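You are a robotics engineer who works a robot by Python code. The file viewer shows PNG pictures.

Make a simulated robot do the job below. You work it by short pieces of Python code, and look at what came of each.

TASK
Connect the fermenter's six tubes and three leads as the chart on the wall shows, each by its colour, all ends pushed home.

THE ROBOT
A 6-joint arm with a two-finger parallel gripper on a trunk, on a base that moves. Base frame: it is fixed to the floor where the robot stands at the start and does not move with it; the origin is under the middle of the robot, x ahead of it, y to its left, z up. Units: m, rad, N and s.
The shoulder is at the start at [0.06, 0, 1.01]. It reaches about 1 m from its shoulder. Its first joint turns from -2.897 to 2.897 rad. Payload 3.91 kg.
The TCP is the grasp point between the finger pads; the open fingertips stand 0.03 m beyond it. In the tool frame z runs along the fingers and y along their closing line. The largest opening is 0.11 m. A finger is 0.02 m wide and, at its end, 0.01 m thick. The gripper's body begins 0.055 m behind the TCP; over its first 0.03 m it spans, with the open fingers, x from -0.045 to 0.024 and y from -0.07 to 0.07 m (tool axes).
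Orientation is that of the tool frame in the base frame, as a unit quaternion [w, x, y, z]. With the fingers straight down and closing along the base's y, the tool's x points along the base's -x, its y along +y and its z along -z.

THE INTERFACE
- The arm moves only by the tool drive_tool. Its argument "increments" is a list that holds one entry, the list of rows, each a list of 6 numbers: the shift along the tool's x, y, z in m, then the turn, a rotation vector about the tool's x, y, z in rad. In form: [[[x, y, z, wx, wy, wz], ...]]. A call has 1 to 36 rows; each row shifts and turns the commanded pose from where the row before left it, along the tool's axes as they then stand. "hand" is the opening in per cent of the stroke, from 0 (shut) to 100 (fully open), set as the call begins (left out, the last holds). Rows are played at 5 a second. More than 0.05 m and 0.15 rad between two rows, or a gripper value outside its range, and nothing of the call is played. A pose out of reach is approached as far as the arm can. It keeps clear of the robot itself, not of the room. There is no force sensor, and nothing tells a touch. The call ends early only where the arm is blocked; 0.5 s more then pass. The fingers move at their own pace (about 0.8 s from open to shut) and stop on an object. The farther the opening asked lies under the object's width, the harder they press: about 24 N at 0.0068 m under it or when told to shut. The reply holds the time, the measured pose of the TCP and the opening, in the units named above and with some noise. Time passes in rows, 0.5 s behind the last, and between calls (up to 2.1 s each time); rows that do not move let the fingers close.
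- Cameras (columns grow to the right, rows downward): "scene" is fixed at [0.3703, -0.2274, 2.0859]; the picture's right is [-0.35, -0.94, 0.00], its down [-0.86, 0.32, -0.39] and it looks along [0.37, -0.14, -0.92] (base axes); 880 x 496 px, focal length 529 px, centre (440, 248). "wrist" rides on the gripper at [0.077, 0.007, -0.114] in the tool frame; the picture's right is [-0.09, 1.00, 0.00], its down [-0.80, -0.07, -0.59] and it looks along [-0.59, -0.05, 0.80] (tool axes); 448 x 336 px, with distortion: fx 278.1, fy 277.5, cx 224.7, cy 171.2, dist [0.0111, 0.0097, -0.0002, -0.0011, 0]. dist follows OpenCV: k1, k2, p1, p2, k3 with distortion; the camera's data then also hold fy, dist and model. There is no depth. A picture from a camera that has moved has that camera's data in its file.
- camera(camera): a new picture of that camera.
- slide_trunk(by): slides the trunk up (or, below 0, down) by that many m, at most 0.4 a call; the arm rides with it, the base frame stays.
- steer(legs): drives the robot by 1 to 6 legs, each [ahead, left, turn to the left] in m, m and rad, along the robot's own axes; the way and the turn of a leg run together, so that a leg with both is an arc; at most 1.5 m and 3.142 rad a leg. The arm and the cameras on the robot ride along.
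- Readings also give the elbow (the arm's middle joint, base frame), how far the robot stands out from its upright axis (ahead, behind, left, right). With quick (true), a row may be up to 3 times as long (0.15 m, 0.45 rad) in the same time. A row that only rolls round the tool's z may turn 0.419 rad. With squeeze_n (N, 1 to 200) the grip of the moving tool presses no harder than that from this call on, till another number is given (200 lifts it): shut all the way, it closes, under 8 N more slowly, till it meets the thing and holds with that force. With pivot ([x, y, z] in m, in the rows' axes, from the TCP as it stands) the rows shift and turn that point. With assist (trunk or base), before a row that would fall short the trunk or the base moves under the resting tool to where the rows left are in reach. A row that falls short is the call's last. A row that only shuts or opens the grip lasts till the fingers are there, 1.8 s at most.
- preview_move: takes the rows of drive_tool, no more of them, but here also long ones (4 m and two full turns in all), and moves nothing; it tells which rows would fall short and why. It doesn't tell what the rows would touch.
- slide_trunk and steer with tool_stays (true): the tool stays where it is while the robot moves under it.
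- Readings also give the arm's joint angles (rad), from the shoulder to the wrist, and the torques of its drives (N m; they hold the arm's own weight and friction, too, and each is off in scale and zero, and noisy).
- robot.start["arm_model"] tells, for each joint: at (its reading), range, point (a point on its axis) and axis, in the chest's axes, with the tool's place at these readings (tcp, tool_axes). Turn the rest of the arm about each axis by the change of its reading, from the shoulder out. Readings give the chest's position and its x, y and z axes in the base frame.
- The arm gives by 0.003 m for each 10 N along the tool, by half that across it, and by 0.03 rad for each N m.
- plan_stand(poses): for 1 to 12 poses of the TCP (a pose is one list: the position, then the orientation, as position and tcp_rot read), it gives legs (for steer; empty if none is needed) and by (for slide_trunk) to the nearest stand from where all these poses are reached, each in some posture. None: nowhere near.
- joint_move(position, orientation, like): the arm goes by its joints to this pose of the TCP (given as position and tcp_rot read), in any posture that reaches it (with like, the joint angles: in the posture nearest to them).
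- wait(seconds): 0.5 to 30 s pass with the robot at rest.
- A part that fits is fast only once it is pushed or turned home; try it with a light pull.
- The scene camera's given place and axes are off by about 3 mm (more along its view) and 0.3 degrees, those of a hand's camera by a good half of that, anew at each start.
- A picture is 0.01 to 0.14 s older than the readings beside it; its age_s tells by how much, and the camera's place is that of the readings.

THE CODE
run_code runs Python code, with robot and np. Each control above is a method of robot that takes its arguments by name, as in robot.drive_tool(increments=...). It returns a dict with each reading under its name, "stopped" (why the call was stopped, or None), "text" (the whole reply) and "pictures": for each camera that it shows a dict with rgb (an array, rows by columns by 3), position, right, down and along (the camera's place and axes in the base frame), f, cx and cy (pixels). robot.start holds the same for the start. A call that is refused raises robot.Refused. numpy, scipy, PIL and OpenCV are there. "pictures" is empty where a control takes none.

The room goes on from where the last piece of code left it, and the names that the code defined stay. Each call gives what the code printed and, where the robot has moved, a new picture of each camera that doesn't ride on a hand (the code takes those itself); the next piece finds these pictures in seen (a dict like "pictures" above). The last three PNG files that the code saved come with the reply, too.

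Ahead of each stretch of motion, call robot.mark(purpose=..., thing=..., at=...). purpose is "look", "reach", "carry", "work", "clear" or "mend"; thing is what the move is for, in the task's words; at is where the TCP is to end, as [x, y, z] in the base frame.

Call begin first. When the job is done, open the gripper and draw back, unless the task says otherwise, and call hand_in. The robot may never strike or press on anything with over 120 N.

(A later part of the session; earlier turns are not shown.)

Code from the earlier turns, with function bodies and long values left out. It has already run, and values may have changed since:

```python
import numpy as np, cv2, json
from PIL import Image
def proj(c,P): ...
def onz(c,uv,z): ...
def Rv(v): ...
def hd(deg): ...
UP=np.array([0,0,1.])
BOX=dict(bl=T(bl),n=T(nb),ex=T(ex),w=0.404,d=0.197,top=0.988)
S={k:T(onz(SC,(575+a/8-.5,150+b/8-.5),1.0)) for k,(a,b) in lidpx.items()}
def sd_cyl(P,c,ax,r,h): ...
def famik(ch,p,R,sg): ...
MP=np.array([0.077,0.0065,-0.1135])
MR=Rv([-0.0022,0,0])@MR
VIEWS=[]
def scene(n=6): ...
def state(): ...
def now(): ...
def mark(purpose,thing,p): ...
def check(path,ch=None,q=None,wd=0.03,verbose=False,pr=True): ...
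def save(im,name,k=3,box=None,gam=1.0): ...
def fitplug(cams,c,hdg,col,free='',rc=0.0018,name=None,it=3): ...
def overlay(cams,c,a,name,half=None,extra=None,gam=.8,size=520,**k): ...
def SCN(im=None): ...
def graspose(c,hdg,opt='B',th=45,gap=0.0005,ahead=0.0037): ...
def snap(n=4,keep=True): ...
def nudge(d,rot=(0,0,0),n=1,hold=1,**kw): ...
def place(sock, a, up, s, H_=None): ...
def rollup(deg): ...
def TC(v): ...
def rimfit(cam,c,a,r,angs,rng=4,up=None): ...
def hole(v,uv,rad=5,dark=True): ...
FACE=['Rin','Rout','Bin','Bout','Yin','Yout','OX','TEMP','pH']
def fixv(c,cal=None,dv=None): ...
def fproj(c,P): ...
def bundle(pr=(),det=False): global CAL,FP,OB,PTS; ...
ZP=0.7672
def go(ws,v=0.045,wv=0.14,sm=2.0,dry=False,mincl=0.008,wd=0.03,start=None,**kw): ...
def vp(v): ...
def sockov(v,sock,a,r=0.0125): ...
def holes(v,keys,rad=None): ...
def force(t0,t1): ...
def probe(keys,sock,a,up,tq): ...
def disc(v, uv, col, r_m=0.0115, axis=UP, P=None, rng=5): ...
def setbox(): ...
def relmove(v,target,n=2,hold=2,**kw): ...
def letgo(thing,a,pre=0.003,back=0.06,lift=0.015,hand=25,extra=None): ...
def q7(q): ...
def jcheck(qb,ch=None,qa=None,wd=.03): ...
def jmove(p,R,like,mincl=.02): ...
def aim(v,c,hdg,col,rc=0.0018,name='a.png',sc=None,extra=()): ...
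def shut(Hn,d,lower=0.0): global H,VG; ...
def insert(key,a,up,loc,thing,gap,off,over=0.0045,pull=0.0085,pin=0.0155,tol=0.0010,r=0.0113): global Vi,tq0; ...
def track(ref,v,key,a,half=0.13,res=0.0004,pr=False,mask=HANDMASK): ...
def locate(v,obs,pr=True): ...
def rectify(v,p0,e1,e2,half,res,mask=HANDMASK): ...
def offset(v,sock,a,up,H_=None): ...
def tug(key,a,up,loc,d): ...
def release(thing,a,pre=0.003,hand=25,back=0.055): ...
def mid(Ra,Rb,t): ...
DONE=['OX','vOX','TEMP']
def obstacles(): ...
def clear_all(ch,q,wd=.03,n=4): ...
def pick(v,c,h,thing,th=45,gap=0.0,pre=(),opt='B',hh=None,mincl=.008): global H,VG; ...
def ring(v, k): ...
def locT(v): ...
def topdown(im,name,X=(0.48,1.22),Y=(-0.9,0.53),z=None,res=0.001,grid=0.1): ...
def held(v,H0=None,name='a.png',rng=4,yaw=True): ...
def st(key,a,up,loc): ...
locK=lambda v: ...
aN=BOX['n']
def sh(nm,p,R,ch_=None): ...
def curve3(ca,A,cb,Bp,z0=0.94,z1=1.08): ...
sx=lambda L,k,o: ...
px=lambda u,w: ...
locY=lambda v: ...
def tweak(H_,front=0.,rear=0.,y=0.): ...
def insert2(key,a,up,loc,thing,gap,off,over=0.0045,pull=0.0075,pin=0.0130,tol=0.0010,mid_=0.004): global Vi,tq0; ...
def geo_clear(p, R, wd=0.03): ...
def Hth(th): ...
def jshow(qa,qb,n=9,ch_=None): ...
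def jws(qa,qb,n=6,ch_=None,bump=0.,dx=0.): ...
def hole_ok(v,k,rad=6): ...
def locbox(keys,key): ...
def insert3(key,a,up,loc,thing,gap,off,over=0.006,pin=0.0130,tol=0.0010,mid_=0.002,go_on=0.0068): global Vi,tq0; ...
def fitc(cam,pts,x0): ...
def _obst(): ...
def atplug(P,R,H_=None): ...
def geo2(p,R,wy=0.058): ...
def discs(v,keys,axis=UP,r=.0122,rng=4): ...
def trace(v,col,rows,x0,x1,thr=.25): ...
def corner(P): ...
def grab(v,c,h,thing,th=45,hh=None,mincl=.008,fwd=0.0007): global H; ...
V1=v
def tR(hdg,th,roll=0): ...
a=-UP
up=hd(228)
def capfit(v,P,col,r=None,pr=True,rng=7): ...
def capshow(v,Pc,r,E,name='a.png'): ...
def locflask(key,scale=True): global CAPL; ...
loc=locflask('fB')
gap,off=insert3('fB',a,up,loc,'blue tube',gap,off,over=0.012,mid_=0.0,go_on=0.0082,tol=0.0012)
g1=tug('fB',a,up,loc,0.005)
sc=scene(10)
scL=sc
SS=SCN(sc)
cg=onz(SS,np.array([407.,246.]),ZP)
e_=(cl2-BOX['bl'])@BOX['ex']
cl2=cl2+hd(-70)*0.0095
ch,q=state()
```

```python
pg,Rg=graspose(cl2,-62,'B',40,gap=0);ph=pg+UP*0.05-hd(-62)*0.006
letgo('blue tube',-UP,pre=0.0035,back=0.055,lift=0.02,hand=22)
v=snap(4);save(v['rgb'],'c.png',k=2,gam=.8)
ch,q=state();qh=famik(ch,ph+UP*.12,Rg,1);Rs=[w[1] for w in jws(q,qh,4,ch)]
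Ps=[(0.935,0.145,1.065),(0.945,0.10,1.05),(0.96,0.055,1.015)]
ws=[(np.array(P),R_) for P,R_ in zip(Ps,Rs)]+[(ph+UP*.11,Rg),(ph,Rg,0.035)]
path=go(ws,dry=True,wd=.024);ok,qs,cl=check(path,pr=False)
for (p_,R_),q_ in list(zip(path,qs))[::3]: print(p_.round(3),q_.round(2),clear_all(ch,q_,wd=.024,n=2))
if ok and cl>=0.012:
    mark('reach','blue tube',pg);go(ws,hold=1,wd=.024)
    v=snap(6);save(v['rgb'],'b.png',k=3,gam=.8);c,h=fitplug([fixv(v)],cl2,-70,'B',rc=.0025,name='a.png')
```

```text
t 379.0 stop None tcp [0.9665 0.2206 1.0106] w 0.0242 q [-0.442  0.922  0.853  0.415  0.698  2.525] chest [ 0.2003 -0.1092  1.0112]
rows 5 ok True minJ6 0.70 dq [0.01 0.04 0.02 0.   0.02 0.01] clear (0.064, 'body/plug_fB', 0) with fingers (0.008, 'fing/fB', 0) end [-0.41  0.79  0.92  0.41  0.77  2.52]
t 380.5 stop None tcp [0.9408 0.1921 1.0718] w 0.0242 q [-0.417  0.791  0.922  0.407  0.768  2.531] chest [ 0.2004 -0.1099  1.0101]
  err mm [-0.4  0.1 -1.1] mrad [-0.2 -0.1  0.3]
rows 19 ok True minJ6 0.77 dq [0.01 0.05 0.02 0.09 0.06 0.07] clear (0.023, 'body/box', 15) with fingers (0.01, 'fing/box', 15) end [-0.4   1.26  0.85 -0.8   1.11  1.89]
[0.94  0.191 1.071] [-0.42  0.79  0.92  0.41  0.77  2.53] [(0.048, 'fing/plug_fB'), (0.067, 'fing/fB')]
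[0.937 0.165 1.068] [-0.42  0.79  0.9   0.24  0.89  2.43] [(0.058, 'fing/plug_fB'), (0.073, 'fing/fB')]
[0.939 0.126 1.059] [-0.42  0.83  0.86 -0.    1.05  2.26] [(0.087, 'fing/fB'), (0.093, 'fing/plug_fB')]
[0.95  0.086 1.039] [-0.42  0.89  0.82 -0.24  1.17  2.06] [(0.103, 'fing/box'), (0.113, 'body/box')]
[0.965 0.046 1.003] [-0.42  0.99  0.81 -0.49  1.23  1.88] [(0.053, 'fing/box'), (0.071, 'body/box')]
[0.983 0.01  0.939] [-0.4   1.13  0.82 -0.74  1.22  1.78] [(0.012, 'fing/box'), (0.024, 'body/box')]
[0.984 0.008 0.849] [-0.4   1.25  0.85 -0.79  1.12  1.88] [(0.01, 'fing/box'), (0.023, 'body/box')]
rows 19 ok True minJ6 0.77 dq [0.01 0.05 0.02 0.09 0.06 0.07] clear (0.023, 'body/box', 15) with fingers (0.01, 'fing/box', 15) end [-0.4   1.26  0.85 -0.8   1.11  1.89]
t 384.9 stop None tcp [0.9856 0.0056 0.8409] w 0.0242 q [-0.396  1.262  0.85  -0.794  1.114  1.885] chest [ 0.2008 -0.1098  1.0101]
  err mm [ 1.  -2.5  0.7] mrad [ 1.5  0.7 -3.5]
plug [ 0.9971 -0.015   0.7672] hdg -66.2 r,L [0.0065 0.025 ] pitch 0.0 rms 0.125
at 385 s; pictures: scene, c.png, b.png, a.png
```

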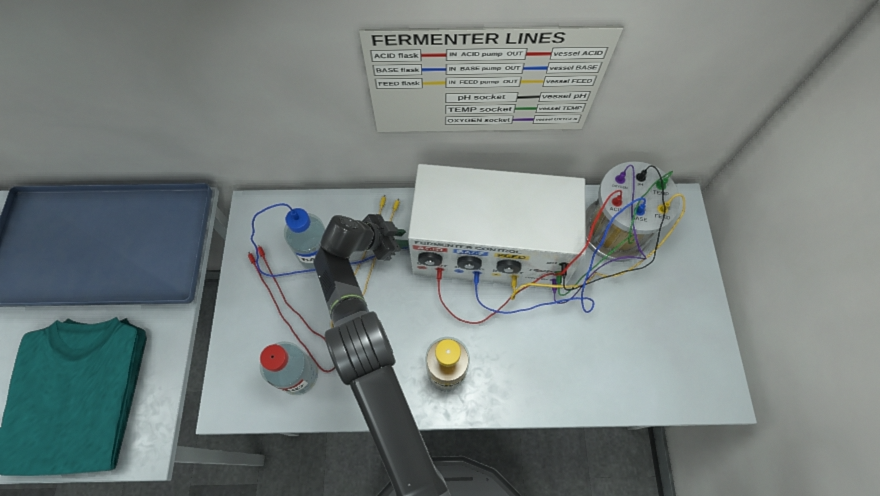

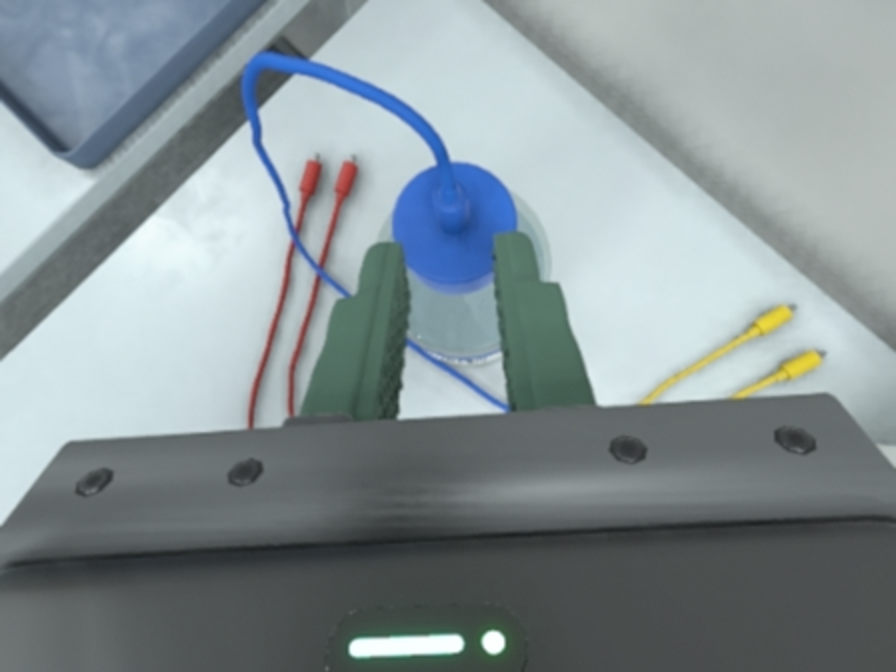

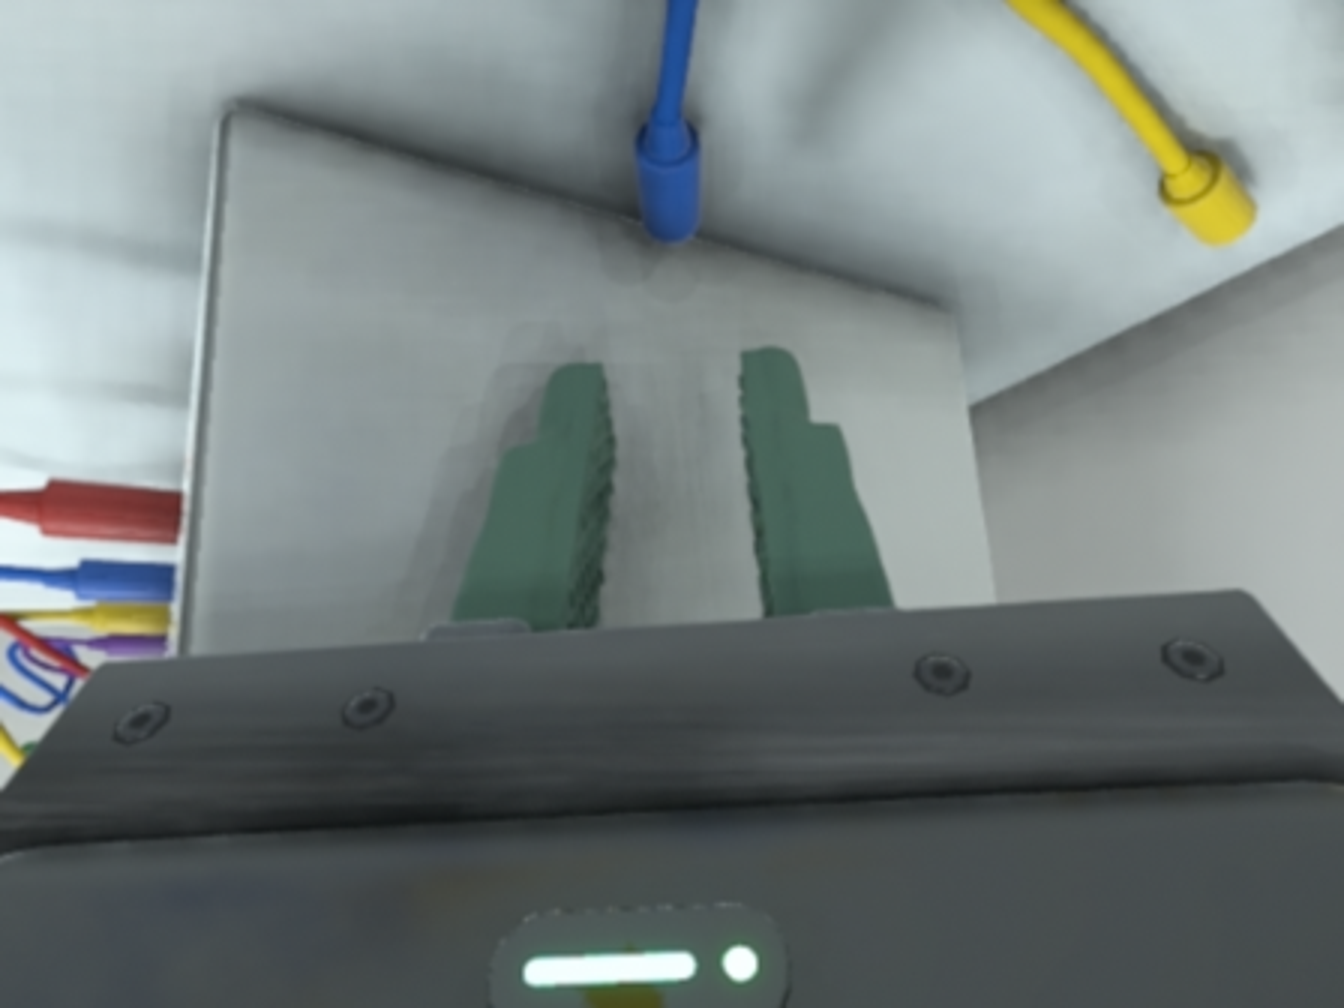

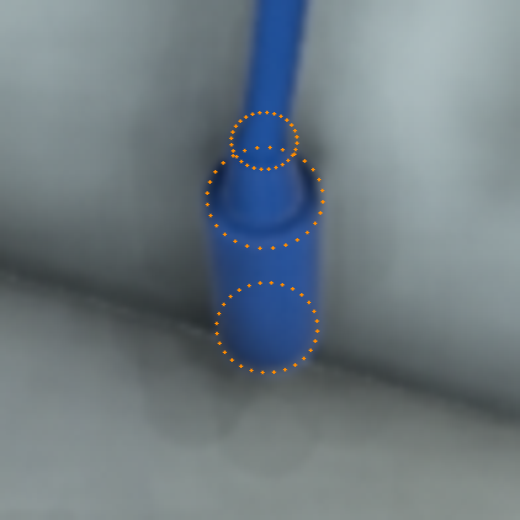

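```python
Hn,d,e=grab(v,c-hd(h)*0.001,h,'blue tube',th=40,hh=-64,fwd=0.0)
```

```text
rows 5 ok True minJ6 1.10 dq [0.   0.03 0.02 0.   0.01 0.02] clear (0.019, 'wrist/fB', 2) with fingers (0.001, 'fing/table', 4) end [-0.39  1.36  0.8  -0.81  1.1   1.94]
t 386.4 stop None tcp [0.9873 0.002  0.7901] w 0.0242 q [-0.391  1.353  0.808 -0.806  1.093  1.934] chest [ 0.2009 -0.1098  1.0101]
  err mm [-1.1  0.2  0.2] mrad [-1.2  5.   4.9]
front, rear off (mm) [[0.11, 0.05, 0.01], [1.06, 0.52, -0.01]]
d [ 0.0006  0.0003 -0.    ] axial -0.7
t 387.8 stop None tcp [0.9879 0.0013 0.7906] w 0.0122 q [-0.391  1.351  0.808 -0.806  1.096  1.932] chest [ 0.2009 -0.1098  1.0101]
front shift up 3.01 y -3.28 | rear up -1.54 y -0.56 mm
held {'c': array([ 0.0002, -0.0019,  0.0288]), 'a': array([-0.8671, -0.0641,  0.494 ])} angle to z -60.3
axial after -0.3
at 388 s; pictures: scene, a.png, b.png
```

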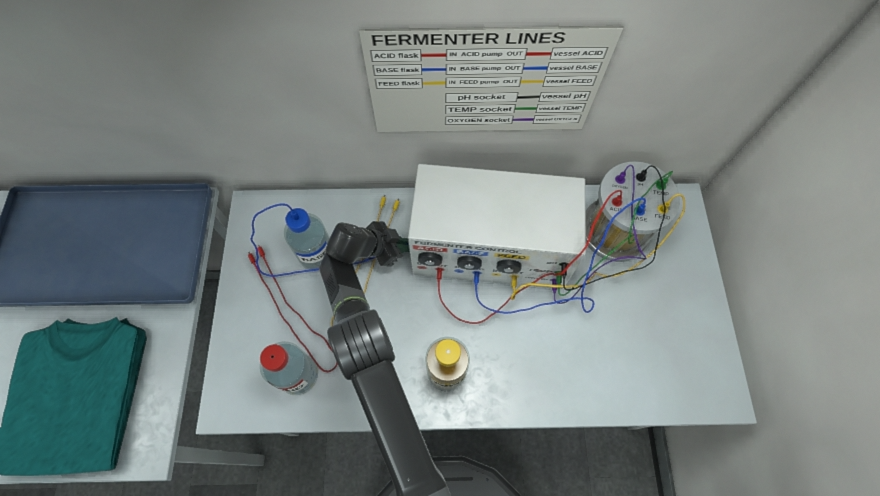

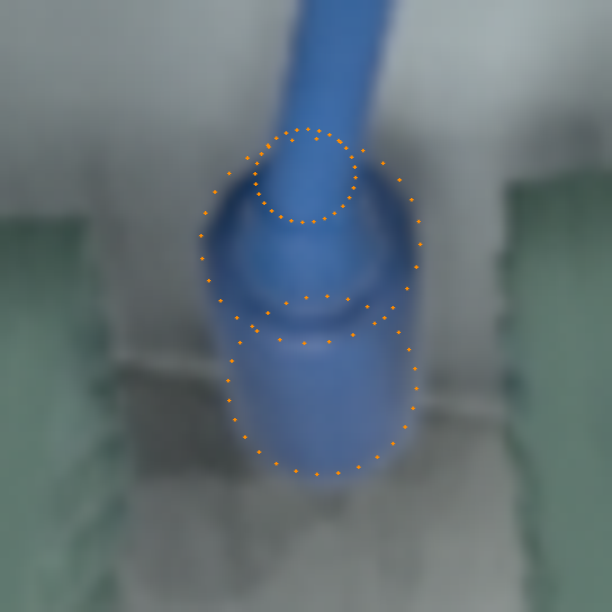

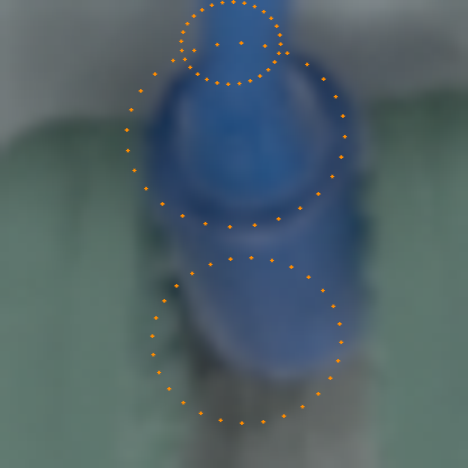

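```python
H=dict(c=Hn['c'].copy(),a=Hn['a'].copy());a=aN;up=rollup(-63);ch,q=state();pa,Ra=now();ex=BOX['ex']
def yawed(sock,lat,dz,s_,yaw,up_=None):
    Rz=Rv(UP*np.radians(yaw));return place(sock+ex*lat+UP*dz-aN*s_,Rz@aN,Rz@(up if up_ is None else up_),0)
wA=yawed(S['Bin'],-0.035,0.13,0.05,5,rollup(-55));wB=yawed(S['Bin'],-0.022,0.03,0.04,5);wC=yawed(S['Bin'],-0.002,0.003,0.02,3);wD=place(S['Bin'],a,up,0.0135);wE=place(S['Bin'],a,up,0)
for nm,w_ in (('A',wA),('B',wB),('C',wC),('D',wD),('E',wE)):
    q_=famik(ch,*w_,1);print(nm,w_[0].round(3),q_.round(2),clear_all(ch,q_,wd=.013,n=4))
ws1=[(pa+UP*.03-hd(-64)*.008,Ra,0.03),atplug((0.945,0.035,0.90),tR(-50,33)),atplug((0.85,0.02,0.985),tR(-35,18)),atplug((0.805,-0.08,1.0),tR(-15,14,-15)),atplug((0.81,-0.16,0.985),tR(-3,28,-42)),wA]
path=go(ws1+[wB+(0.03,),wC+(0.015,)],dry=True,wd=.013);ok,qs,cl=check(path,pr=False,wd=.013)
for (p_,R_),q_ in list(zip(path,qs))[::2]: a_=R_@H['a'];print(p_.round(3),q_.round(2),'hdg %.0f pitch %.0f'%(np.degrees(np.arctan2(a_[1],a_[0])),np.degrees(np.arcsin(a_[2]))),clear_all(ch,q_,wd=.013,n=2))
```

```text
A [ 0.812 -0.193  0.968] [ 0.45  0.72  1.5   1.4   1.   -0.93] [(0.038, 'fing/pumpB'), (0.053, 'fing/box'), (0.055, 'cam/fY'), (0.059, 'fing/pumpY')]
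B [ 0.823 -0.183  0.865] [ 0.46  0.99  1.46  1.59  1.09 -1.14] [(0.014, 'fing/plug_Bout'), (0.024, 'cam/fY'), (0.024, 'fing/pumpB'), (0.038, 'body/pumpY')]
C [ 0.845 -0.165  0.838] [ 0.41  1.06  1.42  1.67  1.04 -1.18] [(0.001, 'fing/plug_Bout'), (0.014, 'cam/fY'), (0.024, 'fing/box'), (0.026, 'fing/pumpB')]
D [ 0.851 -0.162  0.835] [ 0.4   1.06  1.44  1.74  1.   -1.21] [(0.005, 'fing/plug_Bout'), (0.01, 'cam/fY'), (0.018, 'fing/box'), (0.024, 'fing/pumpB')]
E [ 0.864 -0.164  0.835] [ 0.39  1.07  1.4   1.72  0.99 -1.17] [(-0.003, 'fing/plug_Bout'), (0.004, 'fing/box'), (0.018, 'fing/pumpB'), (0.019, 'cam/fY')]
rows 24 ok True minJ6 0.82 dq [0.12 0.11 0.09 0.23 0.07 0.29] clear (0.014, 'cam/fY', 22) with fingers (0.001, 'fing/plug_Bout', 23) end [ 0.41  1.06  1.42  1.67  1.04 -1.18]
[0.988 0.002 0.791] [-0.39  1.35  0.81 -0.81  1.1   1.93] hdg -64 pitch -0 [(0.003, 'fing/table'), (0.008, 'fing/box')]
[0.981 0.011 0.822] [-0.4   1.29  0.85 -0.79  1.1   1.9 ] hdg -62 pitch -1 [(0.015, 'fing/box'), (0.024, 'fore/fB')]
[0.949 0.036 0.896] [-0.44  1.09  1.02 -0.71  1.04  1.76] hdg -54 pitch -5 [(0.037, 'fing/box'), (0.04, 'body/box')]
[0.896 0.037 0.963] [-0.44  0.86  1.19 -0.53  0.99  1.48] hdg -44 pitch -13 [(0.039, 'fing/box'), (0.053, 'body/box')]
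[0.84  0.01  1.012] [-0.39  0.66  1.32 -0.28  0.97  1.11] hdg -32 pitch -22 [(0.063, 'fing/box'), (0.083, 'fing/pumpR')]
[ 0.81  -0.055  1.023] [-0.21  0.53  1.44  0.02  0.85  0.58] hdg -16 pitch -25 [(0.076, 'fing/box'), (0.088, 'fing/pumpR')]
[ 0.797 -0.112  1.021] [0.02 0.49 1.48 0.43 0.82 0.03] hdg -3 pitch -21 [(0.083, 'fing/box'), (0.092, 'cam/fY')]
[ 0.796 -0.16   1.008] [ 0.25  0.55  1.47  0.87  0.91 -0.48] hdg 3 pitch -12 [(0.073, 'fing/pumpB'), (0.077, 'fing/box')]
[ 0.806 -0.187  0.982] [ 0.4   0.66  1.49  1.24  0.98 -0.81] hdg 1 pitch -3 [(0.05, 'fing/pumpB'), (0.061, 'fing/box')]
[ 0.815 -0.19   0.934] [ 0.45  0.8   1.5   1.47  1.03 -1.01] hdg -2 pitch 0 [(0.026, 'fing/pumpB'), (0.043, 'cam/fY')]
[ 0.823 -0.184  0.878] [ 0.46  0.96  1.47  1.57  1.07 -1.12] hdg -2 pitch 0 [(0.02, 'fing/pumpB'), (0.023, 'cam/fY')]
[ 0.837 -0.172  0.848] [ 0.43  1.03  1.44  1.64  1.06 -1.16] hdg -3 pitch 0 [(0.007, 'fing/plug_Bout'), (0.017, 'cam/fY')]
[ 0.845 -0.165  0.838] [ 0.41  1.06  1.42  1.67  1.04 -1.18] hdg -4 pitch 0 [(0.001, 'fing/plug_Bout'), (0.014, 'cam/fY')]
at 388 s; pictures: none, as the robot has not moved
```

```python
vv=[x for x in VIEWS if abs(x['last']['time']-377.9)<0.3][-1];p_,R_=vv['p'],vv['R'];SS=SCN(scL)
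CB=np.array([[i*.019,j*.019,k] for i in (-1,1) for j in (-1,1) for k in (0.003,-0.024)])@MR.T+MP
U=proj(SS,p_+CB@R_.T);x0,y0=270,165;K=16
im=np.array(Image.fromarray(np.clip(scL,0,255).astype(np.uint8)).crop((x0,y0,x0+50,y0+50)).resize((800,800),Image.BICUBIC))
for u in U: cv2.circle(im,tuple(np.round((u-[x0,y0]+.5)*K).astype(int).tolist()),4,(255,0,255),-1)
Image.fromarray(im).save('a.png')
vv=V1;SS=SCN(sc) if False else None
```

```text
at 388 s; pictures: a.png
```

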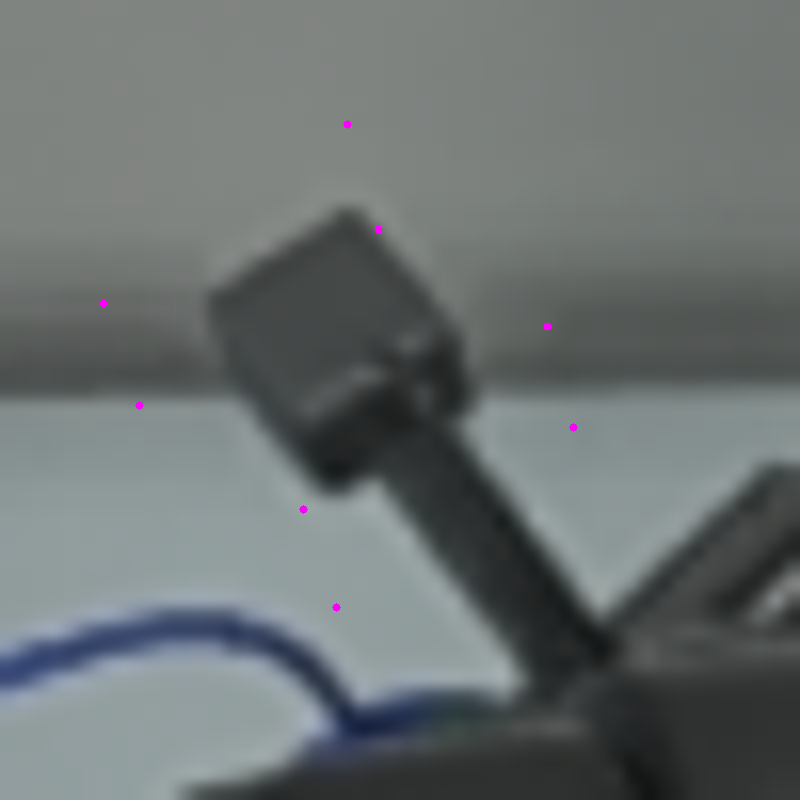

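```python
CAMP=np.array([MP-0.011*MR[:,2],[0.05,0.007,-0.12]])
def obstacles():
    O=_obst()
    for k in DONE:
        a_=-BOX['n'] if k in FACE else UP
        O['plug_'+k]=lambda P,k=k,a_=a_:np.minimum(sd_cyl(P,S[k]+a_*.013,a_,.0066,.013),sd_cyl(P,S[k]+a_*.018,a_,.0045,.018))
    return O
OB=obstacles()
for r_ in (-42,-48,-54):
    for s_ in (0.02,0.0135,0):
        q_=famik(ch,*place(S['Bin'],a,rollup(r_),s_),1);print(r_,s_,q_.round(2),clear_all(ch,q_,wd=.013,n=5))
    print('   open',clear_all(ch,q_,wd=.021,n=2))
```

```text
-42 0.02 [ 0.31  0.93  1.51  1.64  0.67 -1.29] [(-0.005, 'cam/fY'), (0.012, 'fing/plug_Bout'), (0.024, 'fing/box'), (0.028, 'fing/pumpB'), (0.029, 'body/pumpB')]
-42 0.0135 [ 0.31  0.93  1.49  1.62  0.67 -1.26] [(-0.0, 'cam/fY'), (0.009, 'fing/plug_Bout'), (0.018, 'fing/box'), (0.024, 'body/pumpB'), (0.024, 'fing/pumpB')]
-42 0 [ 0.3   0.95  1.45  1.6   0.66 -1.22] [(0.004, 'fing/box'), (0.007, 'fing/plug_Bout'), (0.011, 'body/pumpB'), (0.011, 'cam/fY'), (0.016, 'fing/pumpB')]
   open [(0.003, 'fing/plug_Bout'), (0.004, 'fing/box')]
-48 0.02 [ 0.34  0.96  1.49  1.67  0.77 -1.27] [(-0.001, 'cam/fY'), (0.01, 'fing/plug_Bout'), (0.024, 'fing/box'), (0.028, 'fing/pumpB'), (0.03, 'fing/plug_Rout')]
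-48 0.0135 [ 0.34  0.97  1.48  1.66  0.77 -1.25] [(0.003, 'cam/fY'), (0.007, 'fing/plug_Bout'), (0.018, 'fing/box'), (0.023, 'fing/pumpB'), (0.025, 'body/pumpB')]
-48 0 [ 0.33  0.98  1.43  1.64  0.76 -1.21] [(0.004, 'fing/box'), (0.005, 'fing/plug_Bout'), (0.012, 'body/pumpB'), (0.014, 'cam/fY'), (0.016, 'fing/pumpB')]
   open [(0.001, 'fing/plug_Bout'), (0.004, 'fing/box')]
-54 0.02 [ 0.37  1.    1.48  1.7   0.87 -1.26] [(0.002, 'cam/fY'), (0.009, 'fing/plug_Bout'), (0.024, 'fing/box'), (0.028, 'fing/pumpB'), (0.032, 'fing/plug_Rout')]
-54 0.0135 [ 0.37  1.    1.46  1.69  0.86 -1.24] [(0.006, 'fing/plug_Bout'), (0.007, 'cam/fY'), (0.018, 'fing/box'), (0.023, 'fing/pumpB'), (0.028, 'body/pumpB')]
-54 0 [ 0.36  1.01  1.42  1.67  0.86 -1.2 ] [(0.004, 'fing/box'), (0.004, 'fing/plug_Bout'), (0.017, 'cam/fY'), (0.017, 'fing/pumpB'), (0.018, 'body/pumpB')]
   open [(0.002, 'fing/plug_Bout'), (0.004, 'fing/box')]
at 388 s; pictures: none, as the robot has not moved
```

```python
up=rollup(-56)
wA=yawed(S['Bin'],-0.035,0.13,0.05,5,rollup(-52));wB=yawed(S['Bin'],-0.022,0.032,0.038,5);wC=yawed(S['Bin'],-0.001,0.003,0.019,3)
ws1[-1]=wA
path=go(ws1+[wB+(0.03,),wC+(0.015,)],dry=True,wd=.013)
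mark('carry','blue tube',place(S['Bin'],a,up,0.015)[0]);go(ws1+[wB+(0.03,)],wd=.013,hold=2)
v=snap(6);save(v['rgb'],'b.png',k=3,gam=.8);Hc=held(v,H,name='a.png',rng=3)
```

```text
rows 24 ok True minJ6 0.83 dq [0.12 0.11 0.09 0.23 0.07 0.29] clear (0.013, 'cam/fY', 23) with fingers (0.006, 'fing/plug_Bout', 23) end [ 0.39  1.01  1.44  1.64  0.93 -1.21]
rows 21 ok True minJ6 0.82 dq [0.12 0.11 0.09 0.23 0.07 0.29] clear (0.021, 'fore/fB', 0) with fingers (0.009, 'fing/box', 0) end [ 0.43  0.94  1.47  1.54  0.99 -1.15]
t 393.1 stop None tcp [ 0.824  -0.1833  0.869 ] w 0.0121 q [ 0.431  0.939  1.48   1.552  0.977 -1.164] chest [ 0.2007 -0.113   1.0094]
  err mm [-1.6 -0.9 -0.4] mrad [-3.7  0.4 -4.8]
front shift up -1.60 y -0.16 | rear up -0.46 y -0.03 mm
held {'c': array([ 0.0015, -0.0001,  0.03  ]), 'a': array([-0.7361, -0.0031,  0.6768])} angle to z -47.4
at 393 s; pictures: scene, b.png, a.png
```

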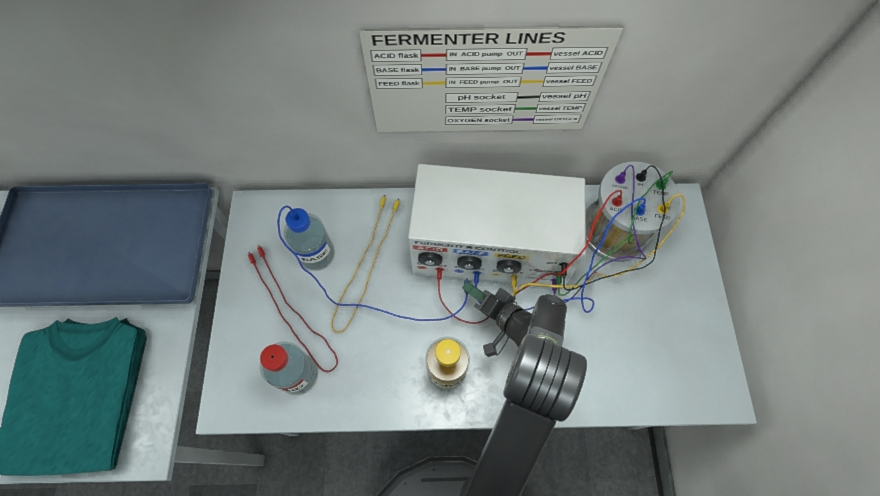

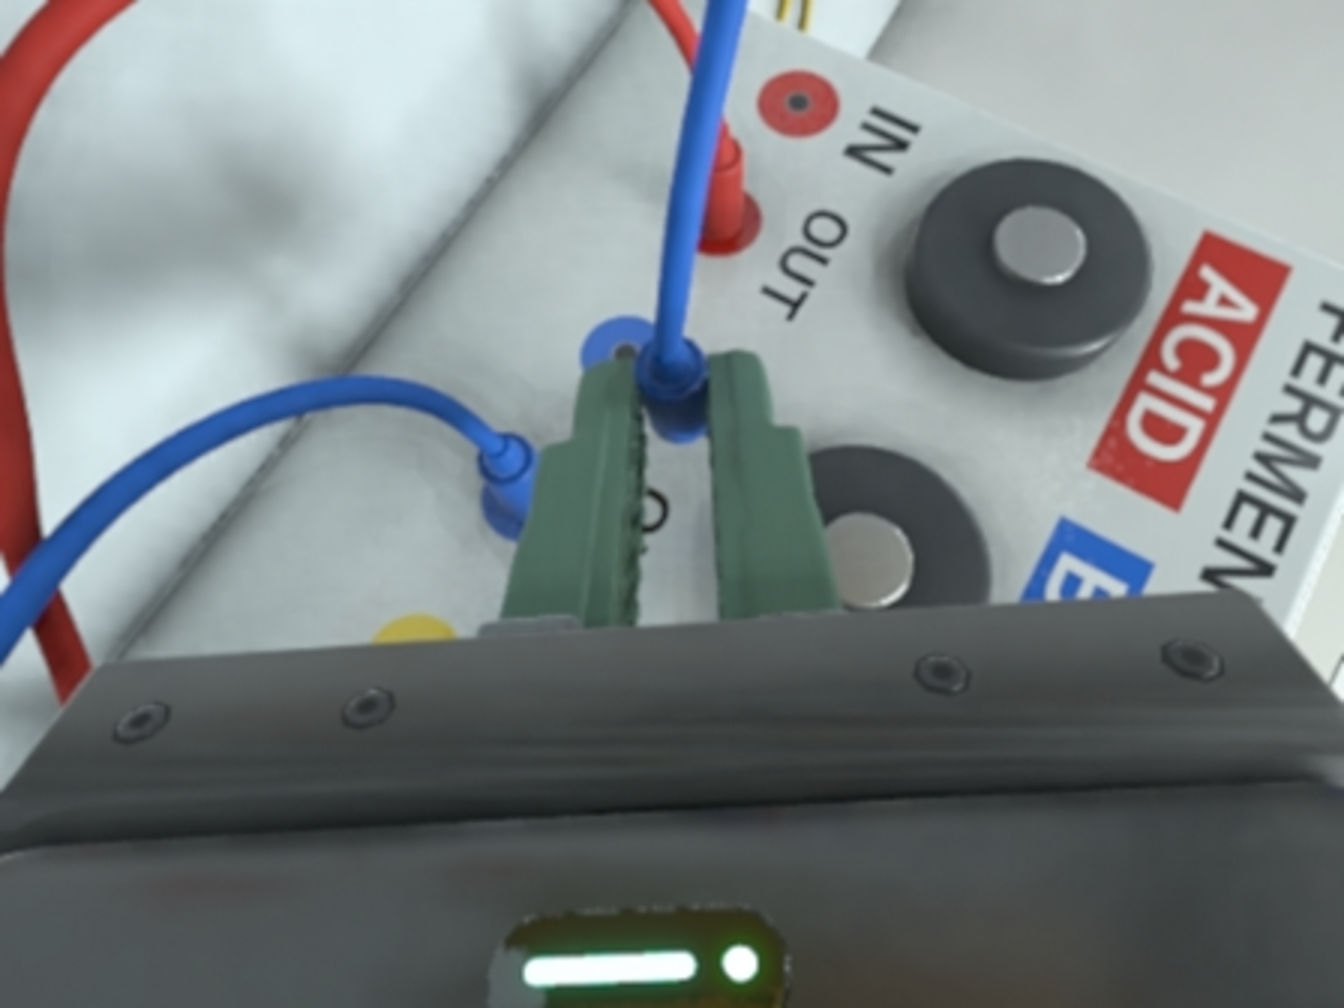

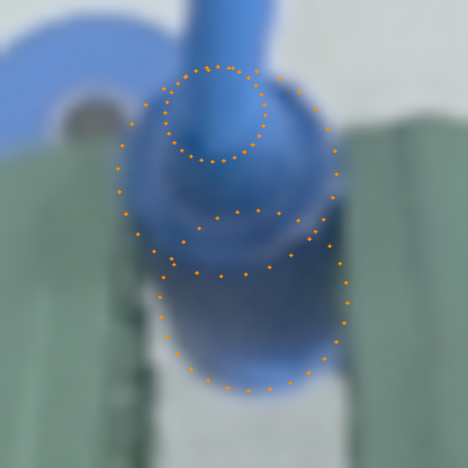

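```python
H=tweak(Hc,0.0003);VR=v
ob=[hole_ok(v,'Rin')]*2+discs(v,['Bin','Rout'],axis=a,r=.0118);locate(v,ob);print([(k,(proj(fixv(v),S[k])-u).round(2)) for k,u in ob])
wC=yawed(S['Bin'],-0.002,0.004,0.020,3);wD=place(S['Bin'],a,up,0.0138)
go([wC+(0.014,),wD+(0.008,)],start=vp(v),wd=.013,hold=2,mincl=.006)
loc=lambda v:[hole_ok(v,'Rin',7)]*2+discs(v,['Rout'],axis=aN,r=.0118,rng=5)+track(VR,v,'Bin',aN)
v=snap(6);ob=loc(v);locate(v,ob);gap,off=offset(v,S['Bin'],a,up);save(v['rgb'],'b.png',k=3,gam=.8)
overlay([TC(v)],H['c'],H['a'],'a.png',half=30,size=540,gam=.6,extra=sockov(v,S['Bin'],a,.0118))
```

```text
locate [ 0.2  0.3  0.5 -1.3 -0.   0.5] n 4 rms px 0.39
[('Rin', array([0.04, 0.04])), ('Rin', array([0.04, 0.04])), ('Bin', array([0.45, 0.21])), ('Rout', array([-0.94, -0.36]))]
rows 6 ok True minJ6 0.89 dq [0.01 0.02 0.   0.05 0.02 0.03] clear (0.003, 'cam/fY', 5) with fingers (0.003, 'cam/fY', 5) end [ 0.37  1.01  1.48  1.76  0.89 -1.29]
Traceback (most recent call last):
  File "code213", line 4, in <module>
    go([wC+(0.014,),wD+(0.008,)],start=vp(v),wd=.013,hold=2,mincl=.006)
    ~~^^^^^^^^^^^^^^^^^^^^^^^^^^^^^^^^^^^^^^^^^^^^^^^^^^^^^^^^^^^^^^^^^
  File "code24", line 6, in go
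    assert ok and cl>=mincl,'path not clear'
           ^^^^^^^^^^^^^^^^
AssertionError: path not clear
at 393 s; pictures: none, as the robot has not moved
```

```python
CB=np.array([[i*.0125,j*.0125,k] for i in (-1,0,1) for j in (-1,0,1) for k in (0.003,-0.01,-0.023)])@MR.T+MP
def camcl(p,R): return round(float((np.linalg.norm((p+CB@R.T)[:,:2]-S['fY'][:2],axis=1)-0.0495).min()),4)
for r_ in (-56,-60):
    for yw in (0,1.5):
        w_=yawed(S['Bin'],0,0,0.0138,yw,rollup(r_));w0=yawed(S['Bin'],0,0,0,yw,rollup(r_));print(r_,yw,camcl(*w_),clear_all(ch,famik(ch,*w0,1),wd=.013,n=3))
print('now',camcl(*vp(v)))
```

```text
-56 0 0.0036 [(0.003, 'fing/plug_Bout'), (0.005, 'fing/box'), (0.014, 'cam/fY')]
-56 1.5 0.0077 [(0.002, 'fing/plug_Bout'), (0.004, 'fing/box'), (0.016, 'fing/pumpB')]
-60 0 0.0057 [(0.002, 'fing/plug_Bout'), (0.005, 'fing/box'), (0.015, 'cam/fY')]
-60 1.5 0.01 [(0.002, 'fing/plug_Bout'), (0.004, 'fing/box'), (0.017, 'fing/pumpB')]
now 0.0314
at 393 s; pictures: none, as the robot has not moved
```

```python
up=rollup(-58);wC=yawed(S['Bin'],-0.002,0.004,0.020,3.5);wD=yawed(S['Bin'],0.0003*0,0,0.0135,1.5)
path=go([wC+(0.014,),wD+(0.008,)],start=vp(v),wd=.013,dry=True);print([camcl(*w_) for w_ in path])
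go([wC+(0.014,),wD+(0.008,)],start=vp(v),wd=.013,hold=2,mincl=.005)
loc=lambda v:[hole_ok(v,'Rin',7)]*2+track(VR,v,'Bin',aN)
v=snap(6);ob=loc(v);locate(v,ob);gap,off=offset(v,S['Bin'],a,up);save(v['rgb'],'b.png',k=3,gam=.8)
overlay([TC(v)],H['c'],H['a'],'a.png',half=30,size=540,gam=.6,extra=sockov(v,S['Bin'],a,.0118))
```

```text
rows 6 ok True minJ6 0.93 dq [0.01 0.03 0.01 0.05 0.01 0.03] clear (0.009, 'cam/fY', 4) with fingers (0.004, 'fing/plug_Bout', 4) end [ 0.38  1.03  1.46  1.73  0.93 -1.26]
[0.0314, 0.0295, 0.0242, 0.0178, 0.0126, 0.0098, 0.009]
rows 6 ok True minJ6 0.93 dq [0.01 0.03 0.01 0.05 0.01 0.03] clear (0.009, 'cam/fY', 4) with fingers (0.004, 'fing/plug_Bout', 4) end [ 0.38  1.03  1.46  1.73  0.93 -1.26]
t 394.9 stop None tcp [ 0.8504 -0.1596  0.8352] w 0.0121 q [ 0.384  1.037  1.456  1.737  0.937 -1.267] chest [ 0.2008 -0.113   1.0094]
  err mm [-0.6  2.2 -2.2] mrad [ 2.5 -2.   4.2]
locate [ 0.1 -0.4  0.3 -0.7 -0.  -0.5] n 9 rms px 0.09
gap 14.3 mm | pin tip off: up -2.30 left -0.31 mm | tilt up -1.4 left 1.0 deg
at 395 s; pictures: scene, b.png, a.png
```

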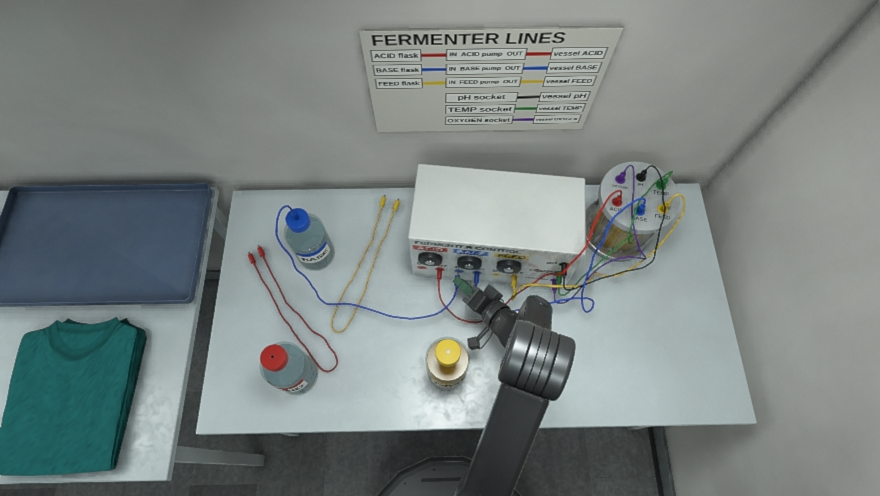

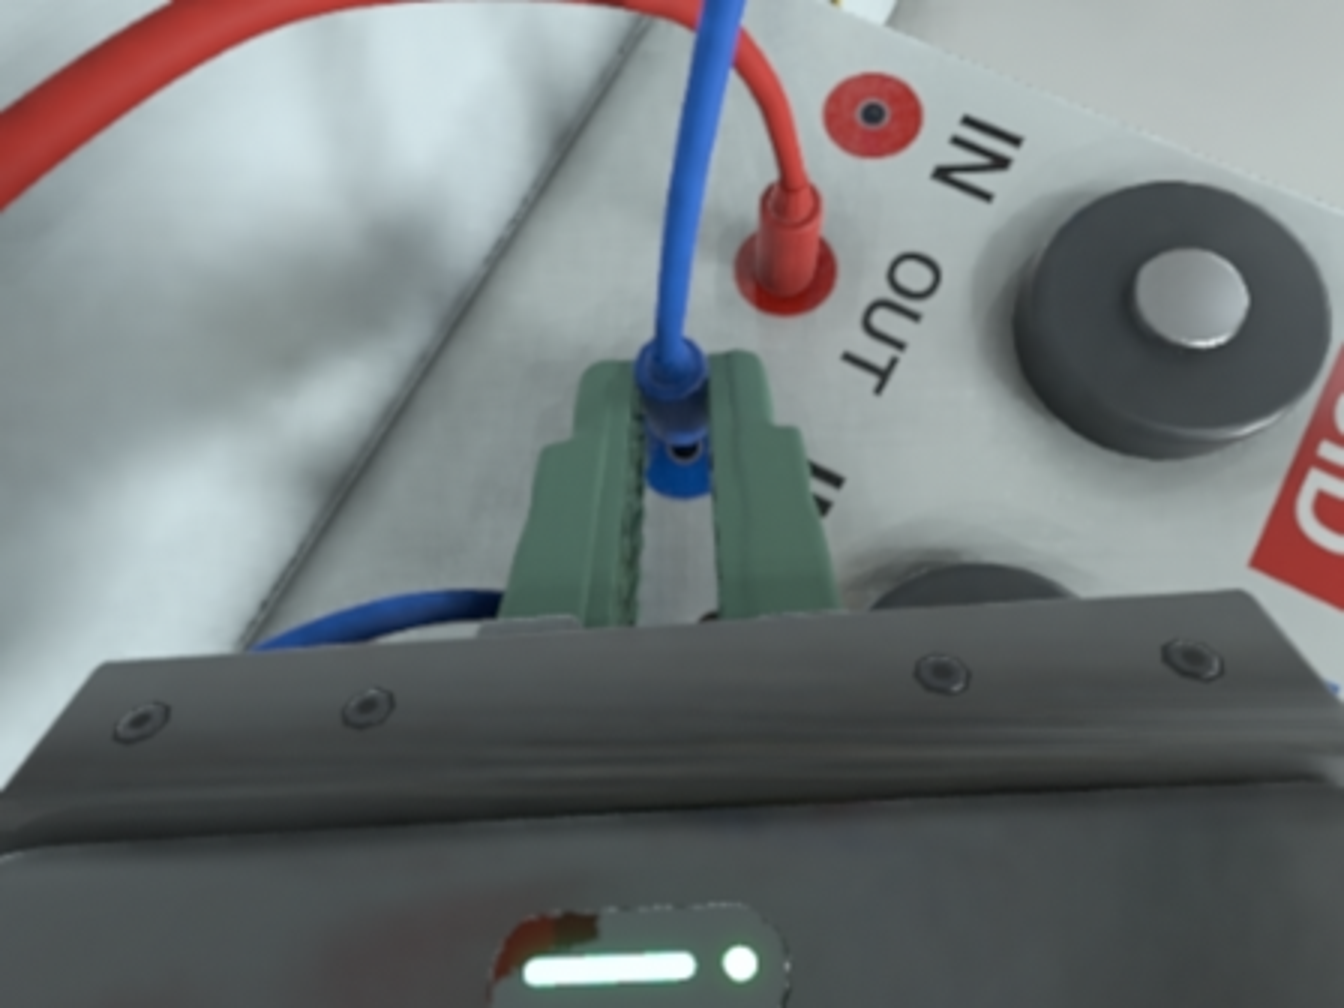

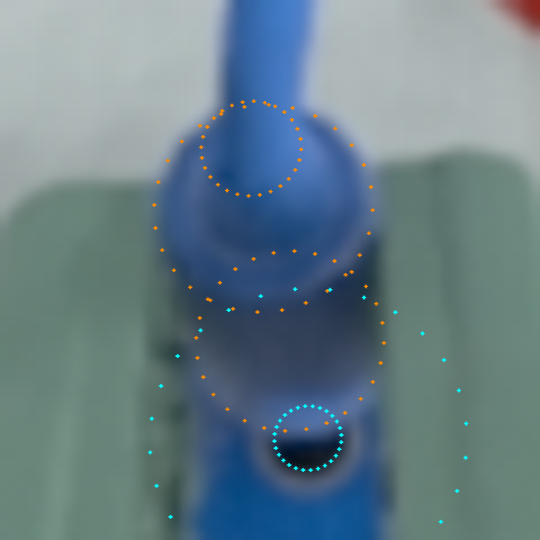

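```python
VR=v;loc=lambda v:[hole_ok(v,'Rin',7)]*2+discs(v,['Rout'],axis=aN,r=.0118,rng=5)+track(VR,v,'Bin',aN)
gap,off=insert3('Bin',a,up,loc,'blue tube',gap,off,over=0.0085)
```

```text
t 395.6 stop None tcp [ 0.851  -0.1616  0.8363] w 0.0121 q [ 0.386  1.035  1.452  1.731  0.937 -1.26 ] chest [ 0.2008 -0.113   1.0094]
gap 12.9 mm | pin tip off: up -0.51 left -0.02 mm | tilt up -1.4 left 1.1 deg
t 396.5 stop None tcp [ 0.8576 -0.1627  0.8372] w 0.0121 q [ 0.38   1.042  1.424  1.712  0.934 -1.229] chest [ 0.1999 -0.1119  1.0101]
gap 6.7 mm | pin tip off: up -0.39 left -0.19 mm | tilt up -1.9 left 1.0 deg
   force [ 9.3 -1.3 -0.3] along 9.4
t 397.4 stop None tcp [ 0.8623 -0.162   0.8366] w 0.0121 q [ 0.375  1.047  1.403  1.695  0.93  -1.199] chest [ 0.1978 -0.1109  1.0108]
gap 1.6 mm | pin tip off: up -0.62 left -0.02 mm | tilt up -2.2 left 0.8 deg
   force [24.1 -2.3 -0.3] along 24.2
commanded gap -8.5
at 397 s; pictures: scene, b.png
```

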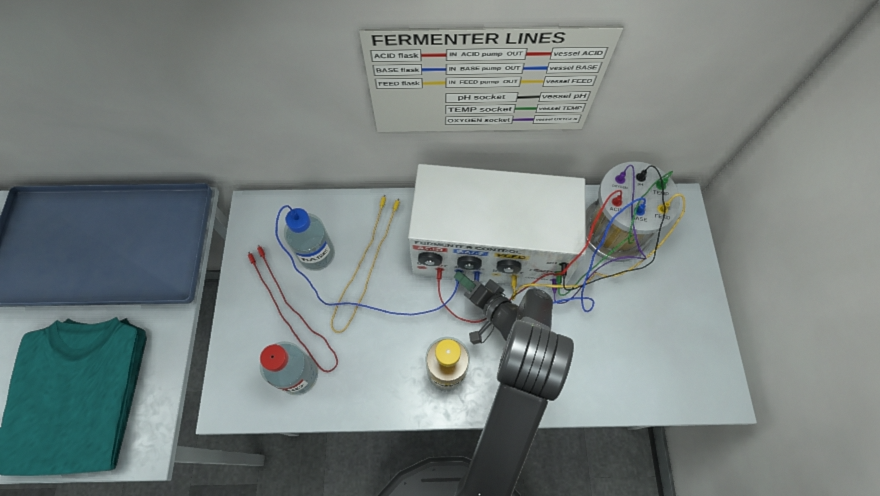

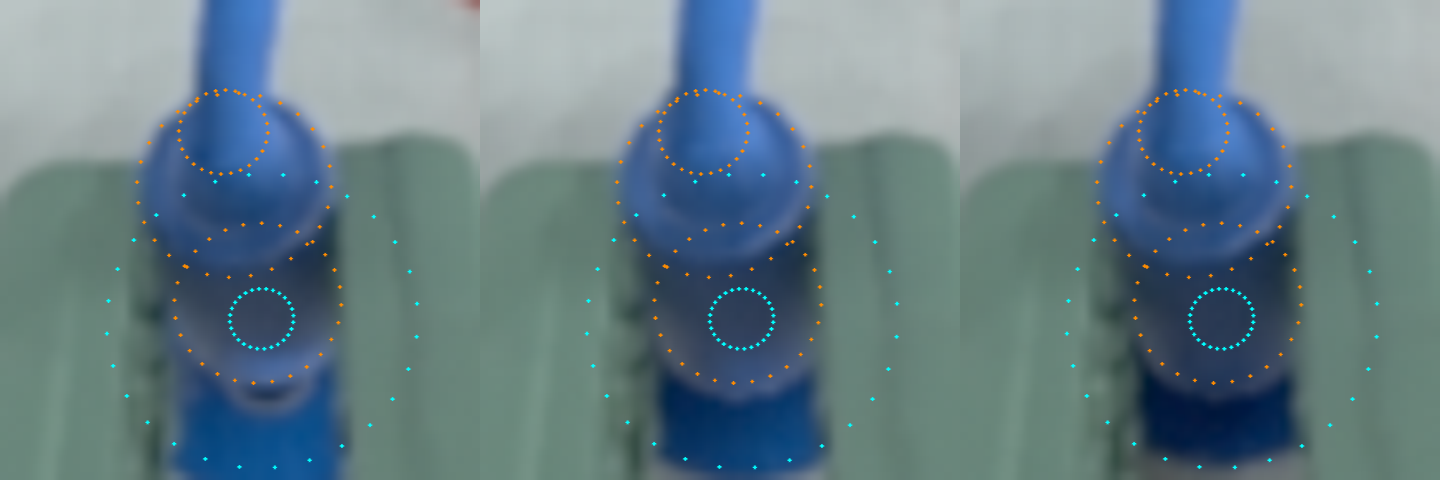

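```python
g2=tug('Bin',a,up,loc,-0.0119)
sc=scene(10);scL=sc;SS=SCN(sc);topdown(sc,'a.png',X=(0.52,1.2),Y=(-0.35,0.5),res=0.0007)
cy1,hy1=fitplug([SS],np.array([1.13,0.057,ZP]),-12,'Y',rc=.0025,name='b.png');cy2,hy2=fitplug([SS],np.array([1.12,0.02,ZP]),-15,'Y',rc=.0025,name='c.png')
cr1,hr1=fitplug([SS],np.array([0.968,0.408,ZP]),28,'R',rc=.0025);cr2,hr2=fitplug([SS],np.array([0.985,0.383,ZP]),28,'R',rc=.0025)
```

```text
t 398.3 stop None tcp [ 0.8627 -0.1616  0.8365] w 0.0121 q [ 0.38   1.044  1.424  1.73   0.934 -1.243] chest [ 0.2005 -0.112   1.0096]
gap 1.9 mm | pin tip off: up -0.39 left 0.03 mm | tilt up -1.2 left 1.2 deg
   force [-4.7  0.5 -1.3] along -4.7
plug [1.1315 0.0573 0.7672] hdg -12.1 r,L [0.0065 0.025 ] pitch 0.0 rms 0.085
plug [1.12   0.0196 0.7672] hdg -18.3 r,L [0.0065 0.025 ] pitch 0.0 rms 0.086
plug [0.9657 0.4054 0.7672] hdg 28.2 r,L [0.0065 0.025 ] pitch 0.0 rms 0.111
plug [0.9853 0.3825 0.7672] hdg 27.7 r,L [0.0065 0.025 ] pitch 0.0 rms 0.099
at 398 s; pictures: scene, a.png, b.png, c.png
```

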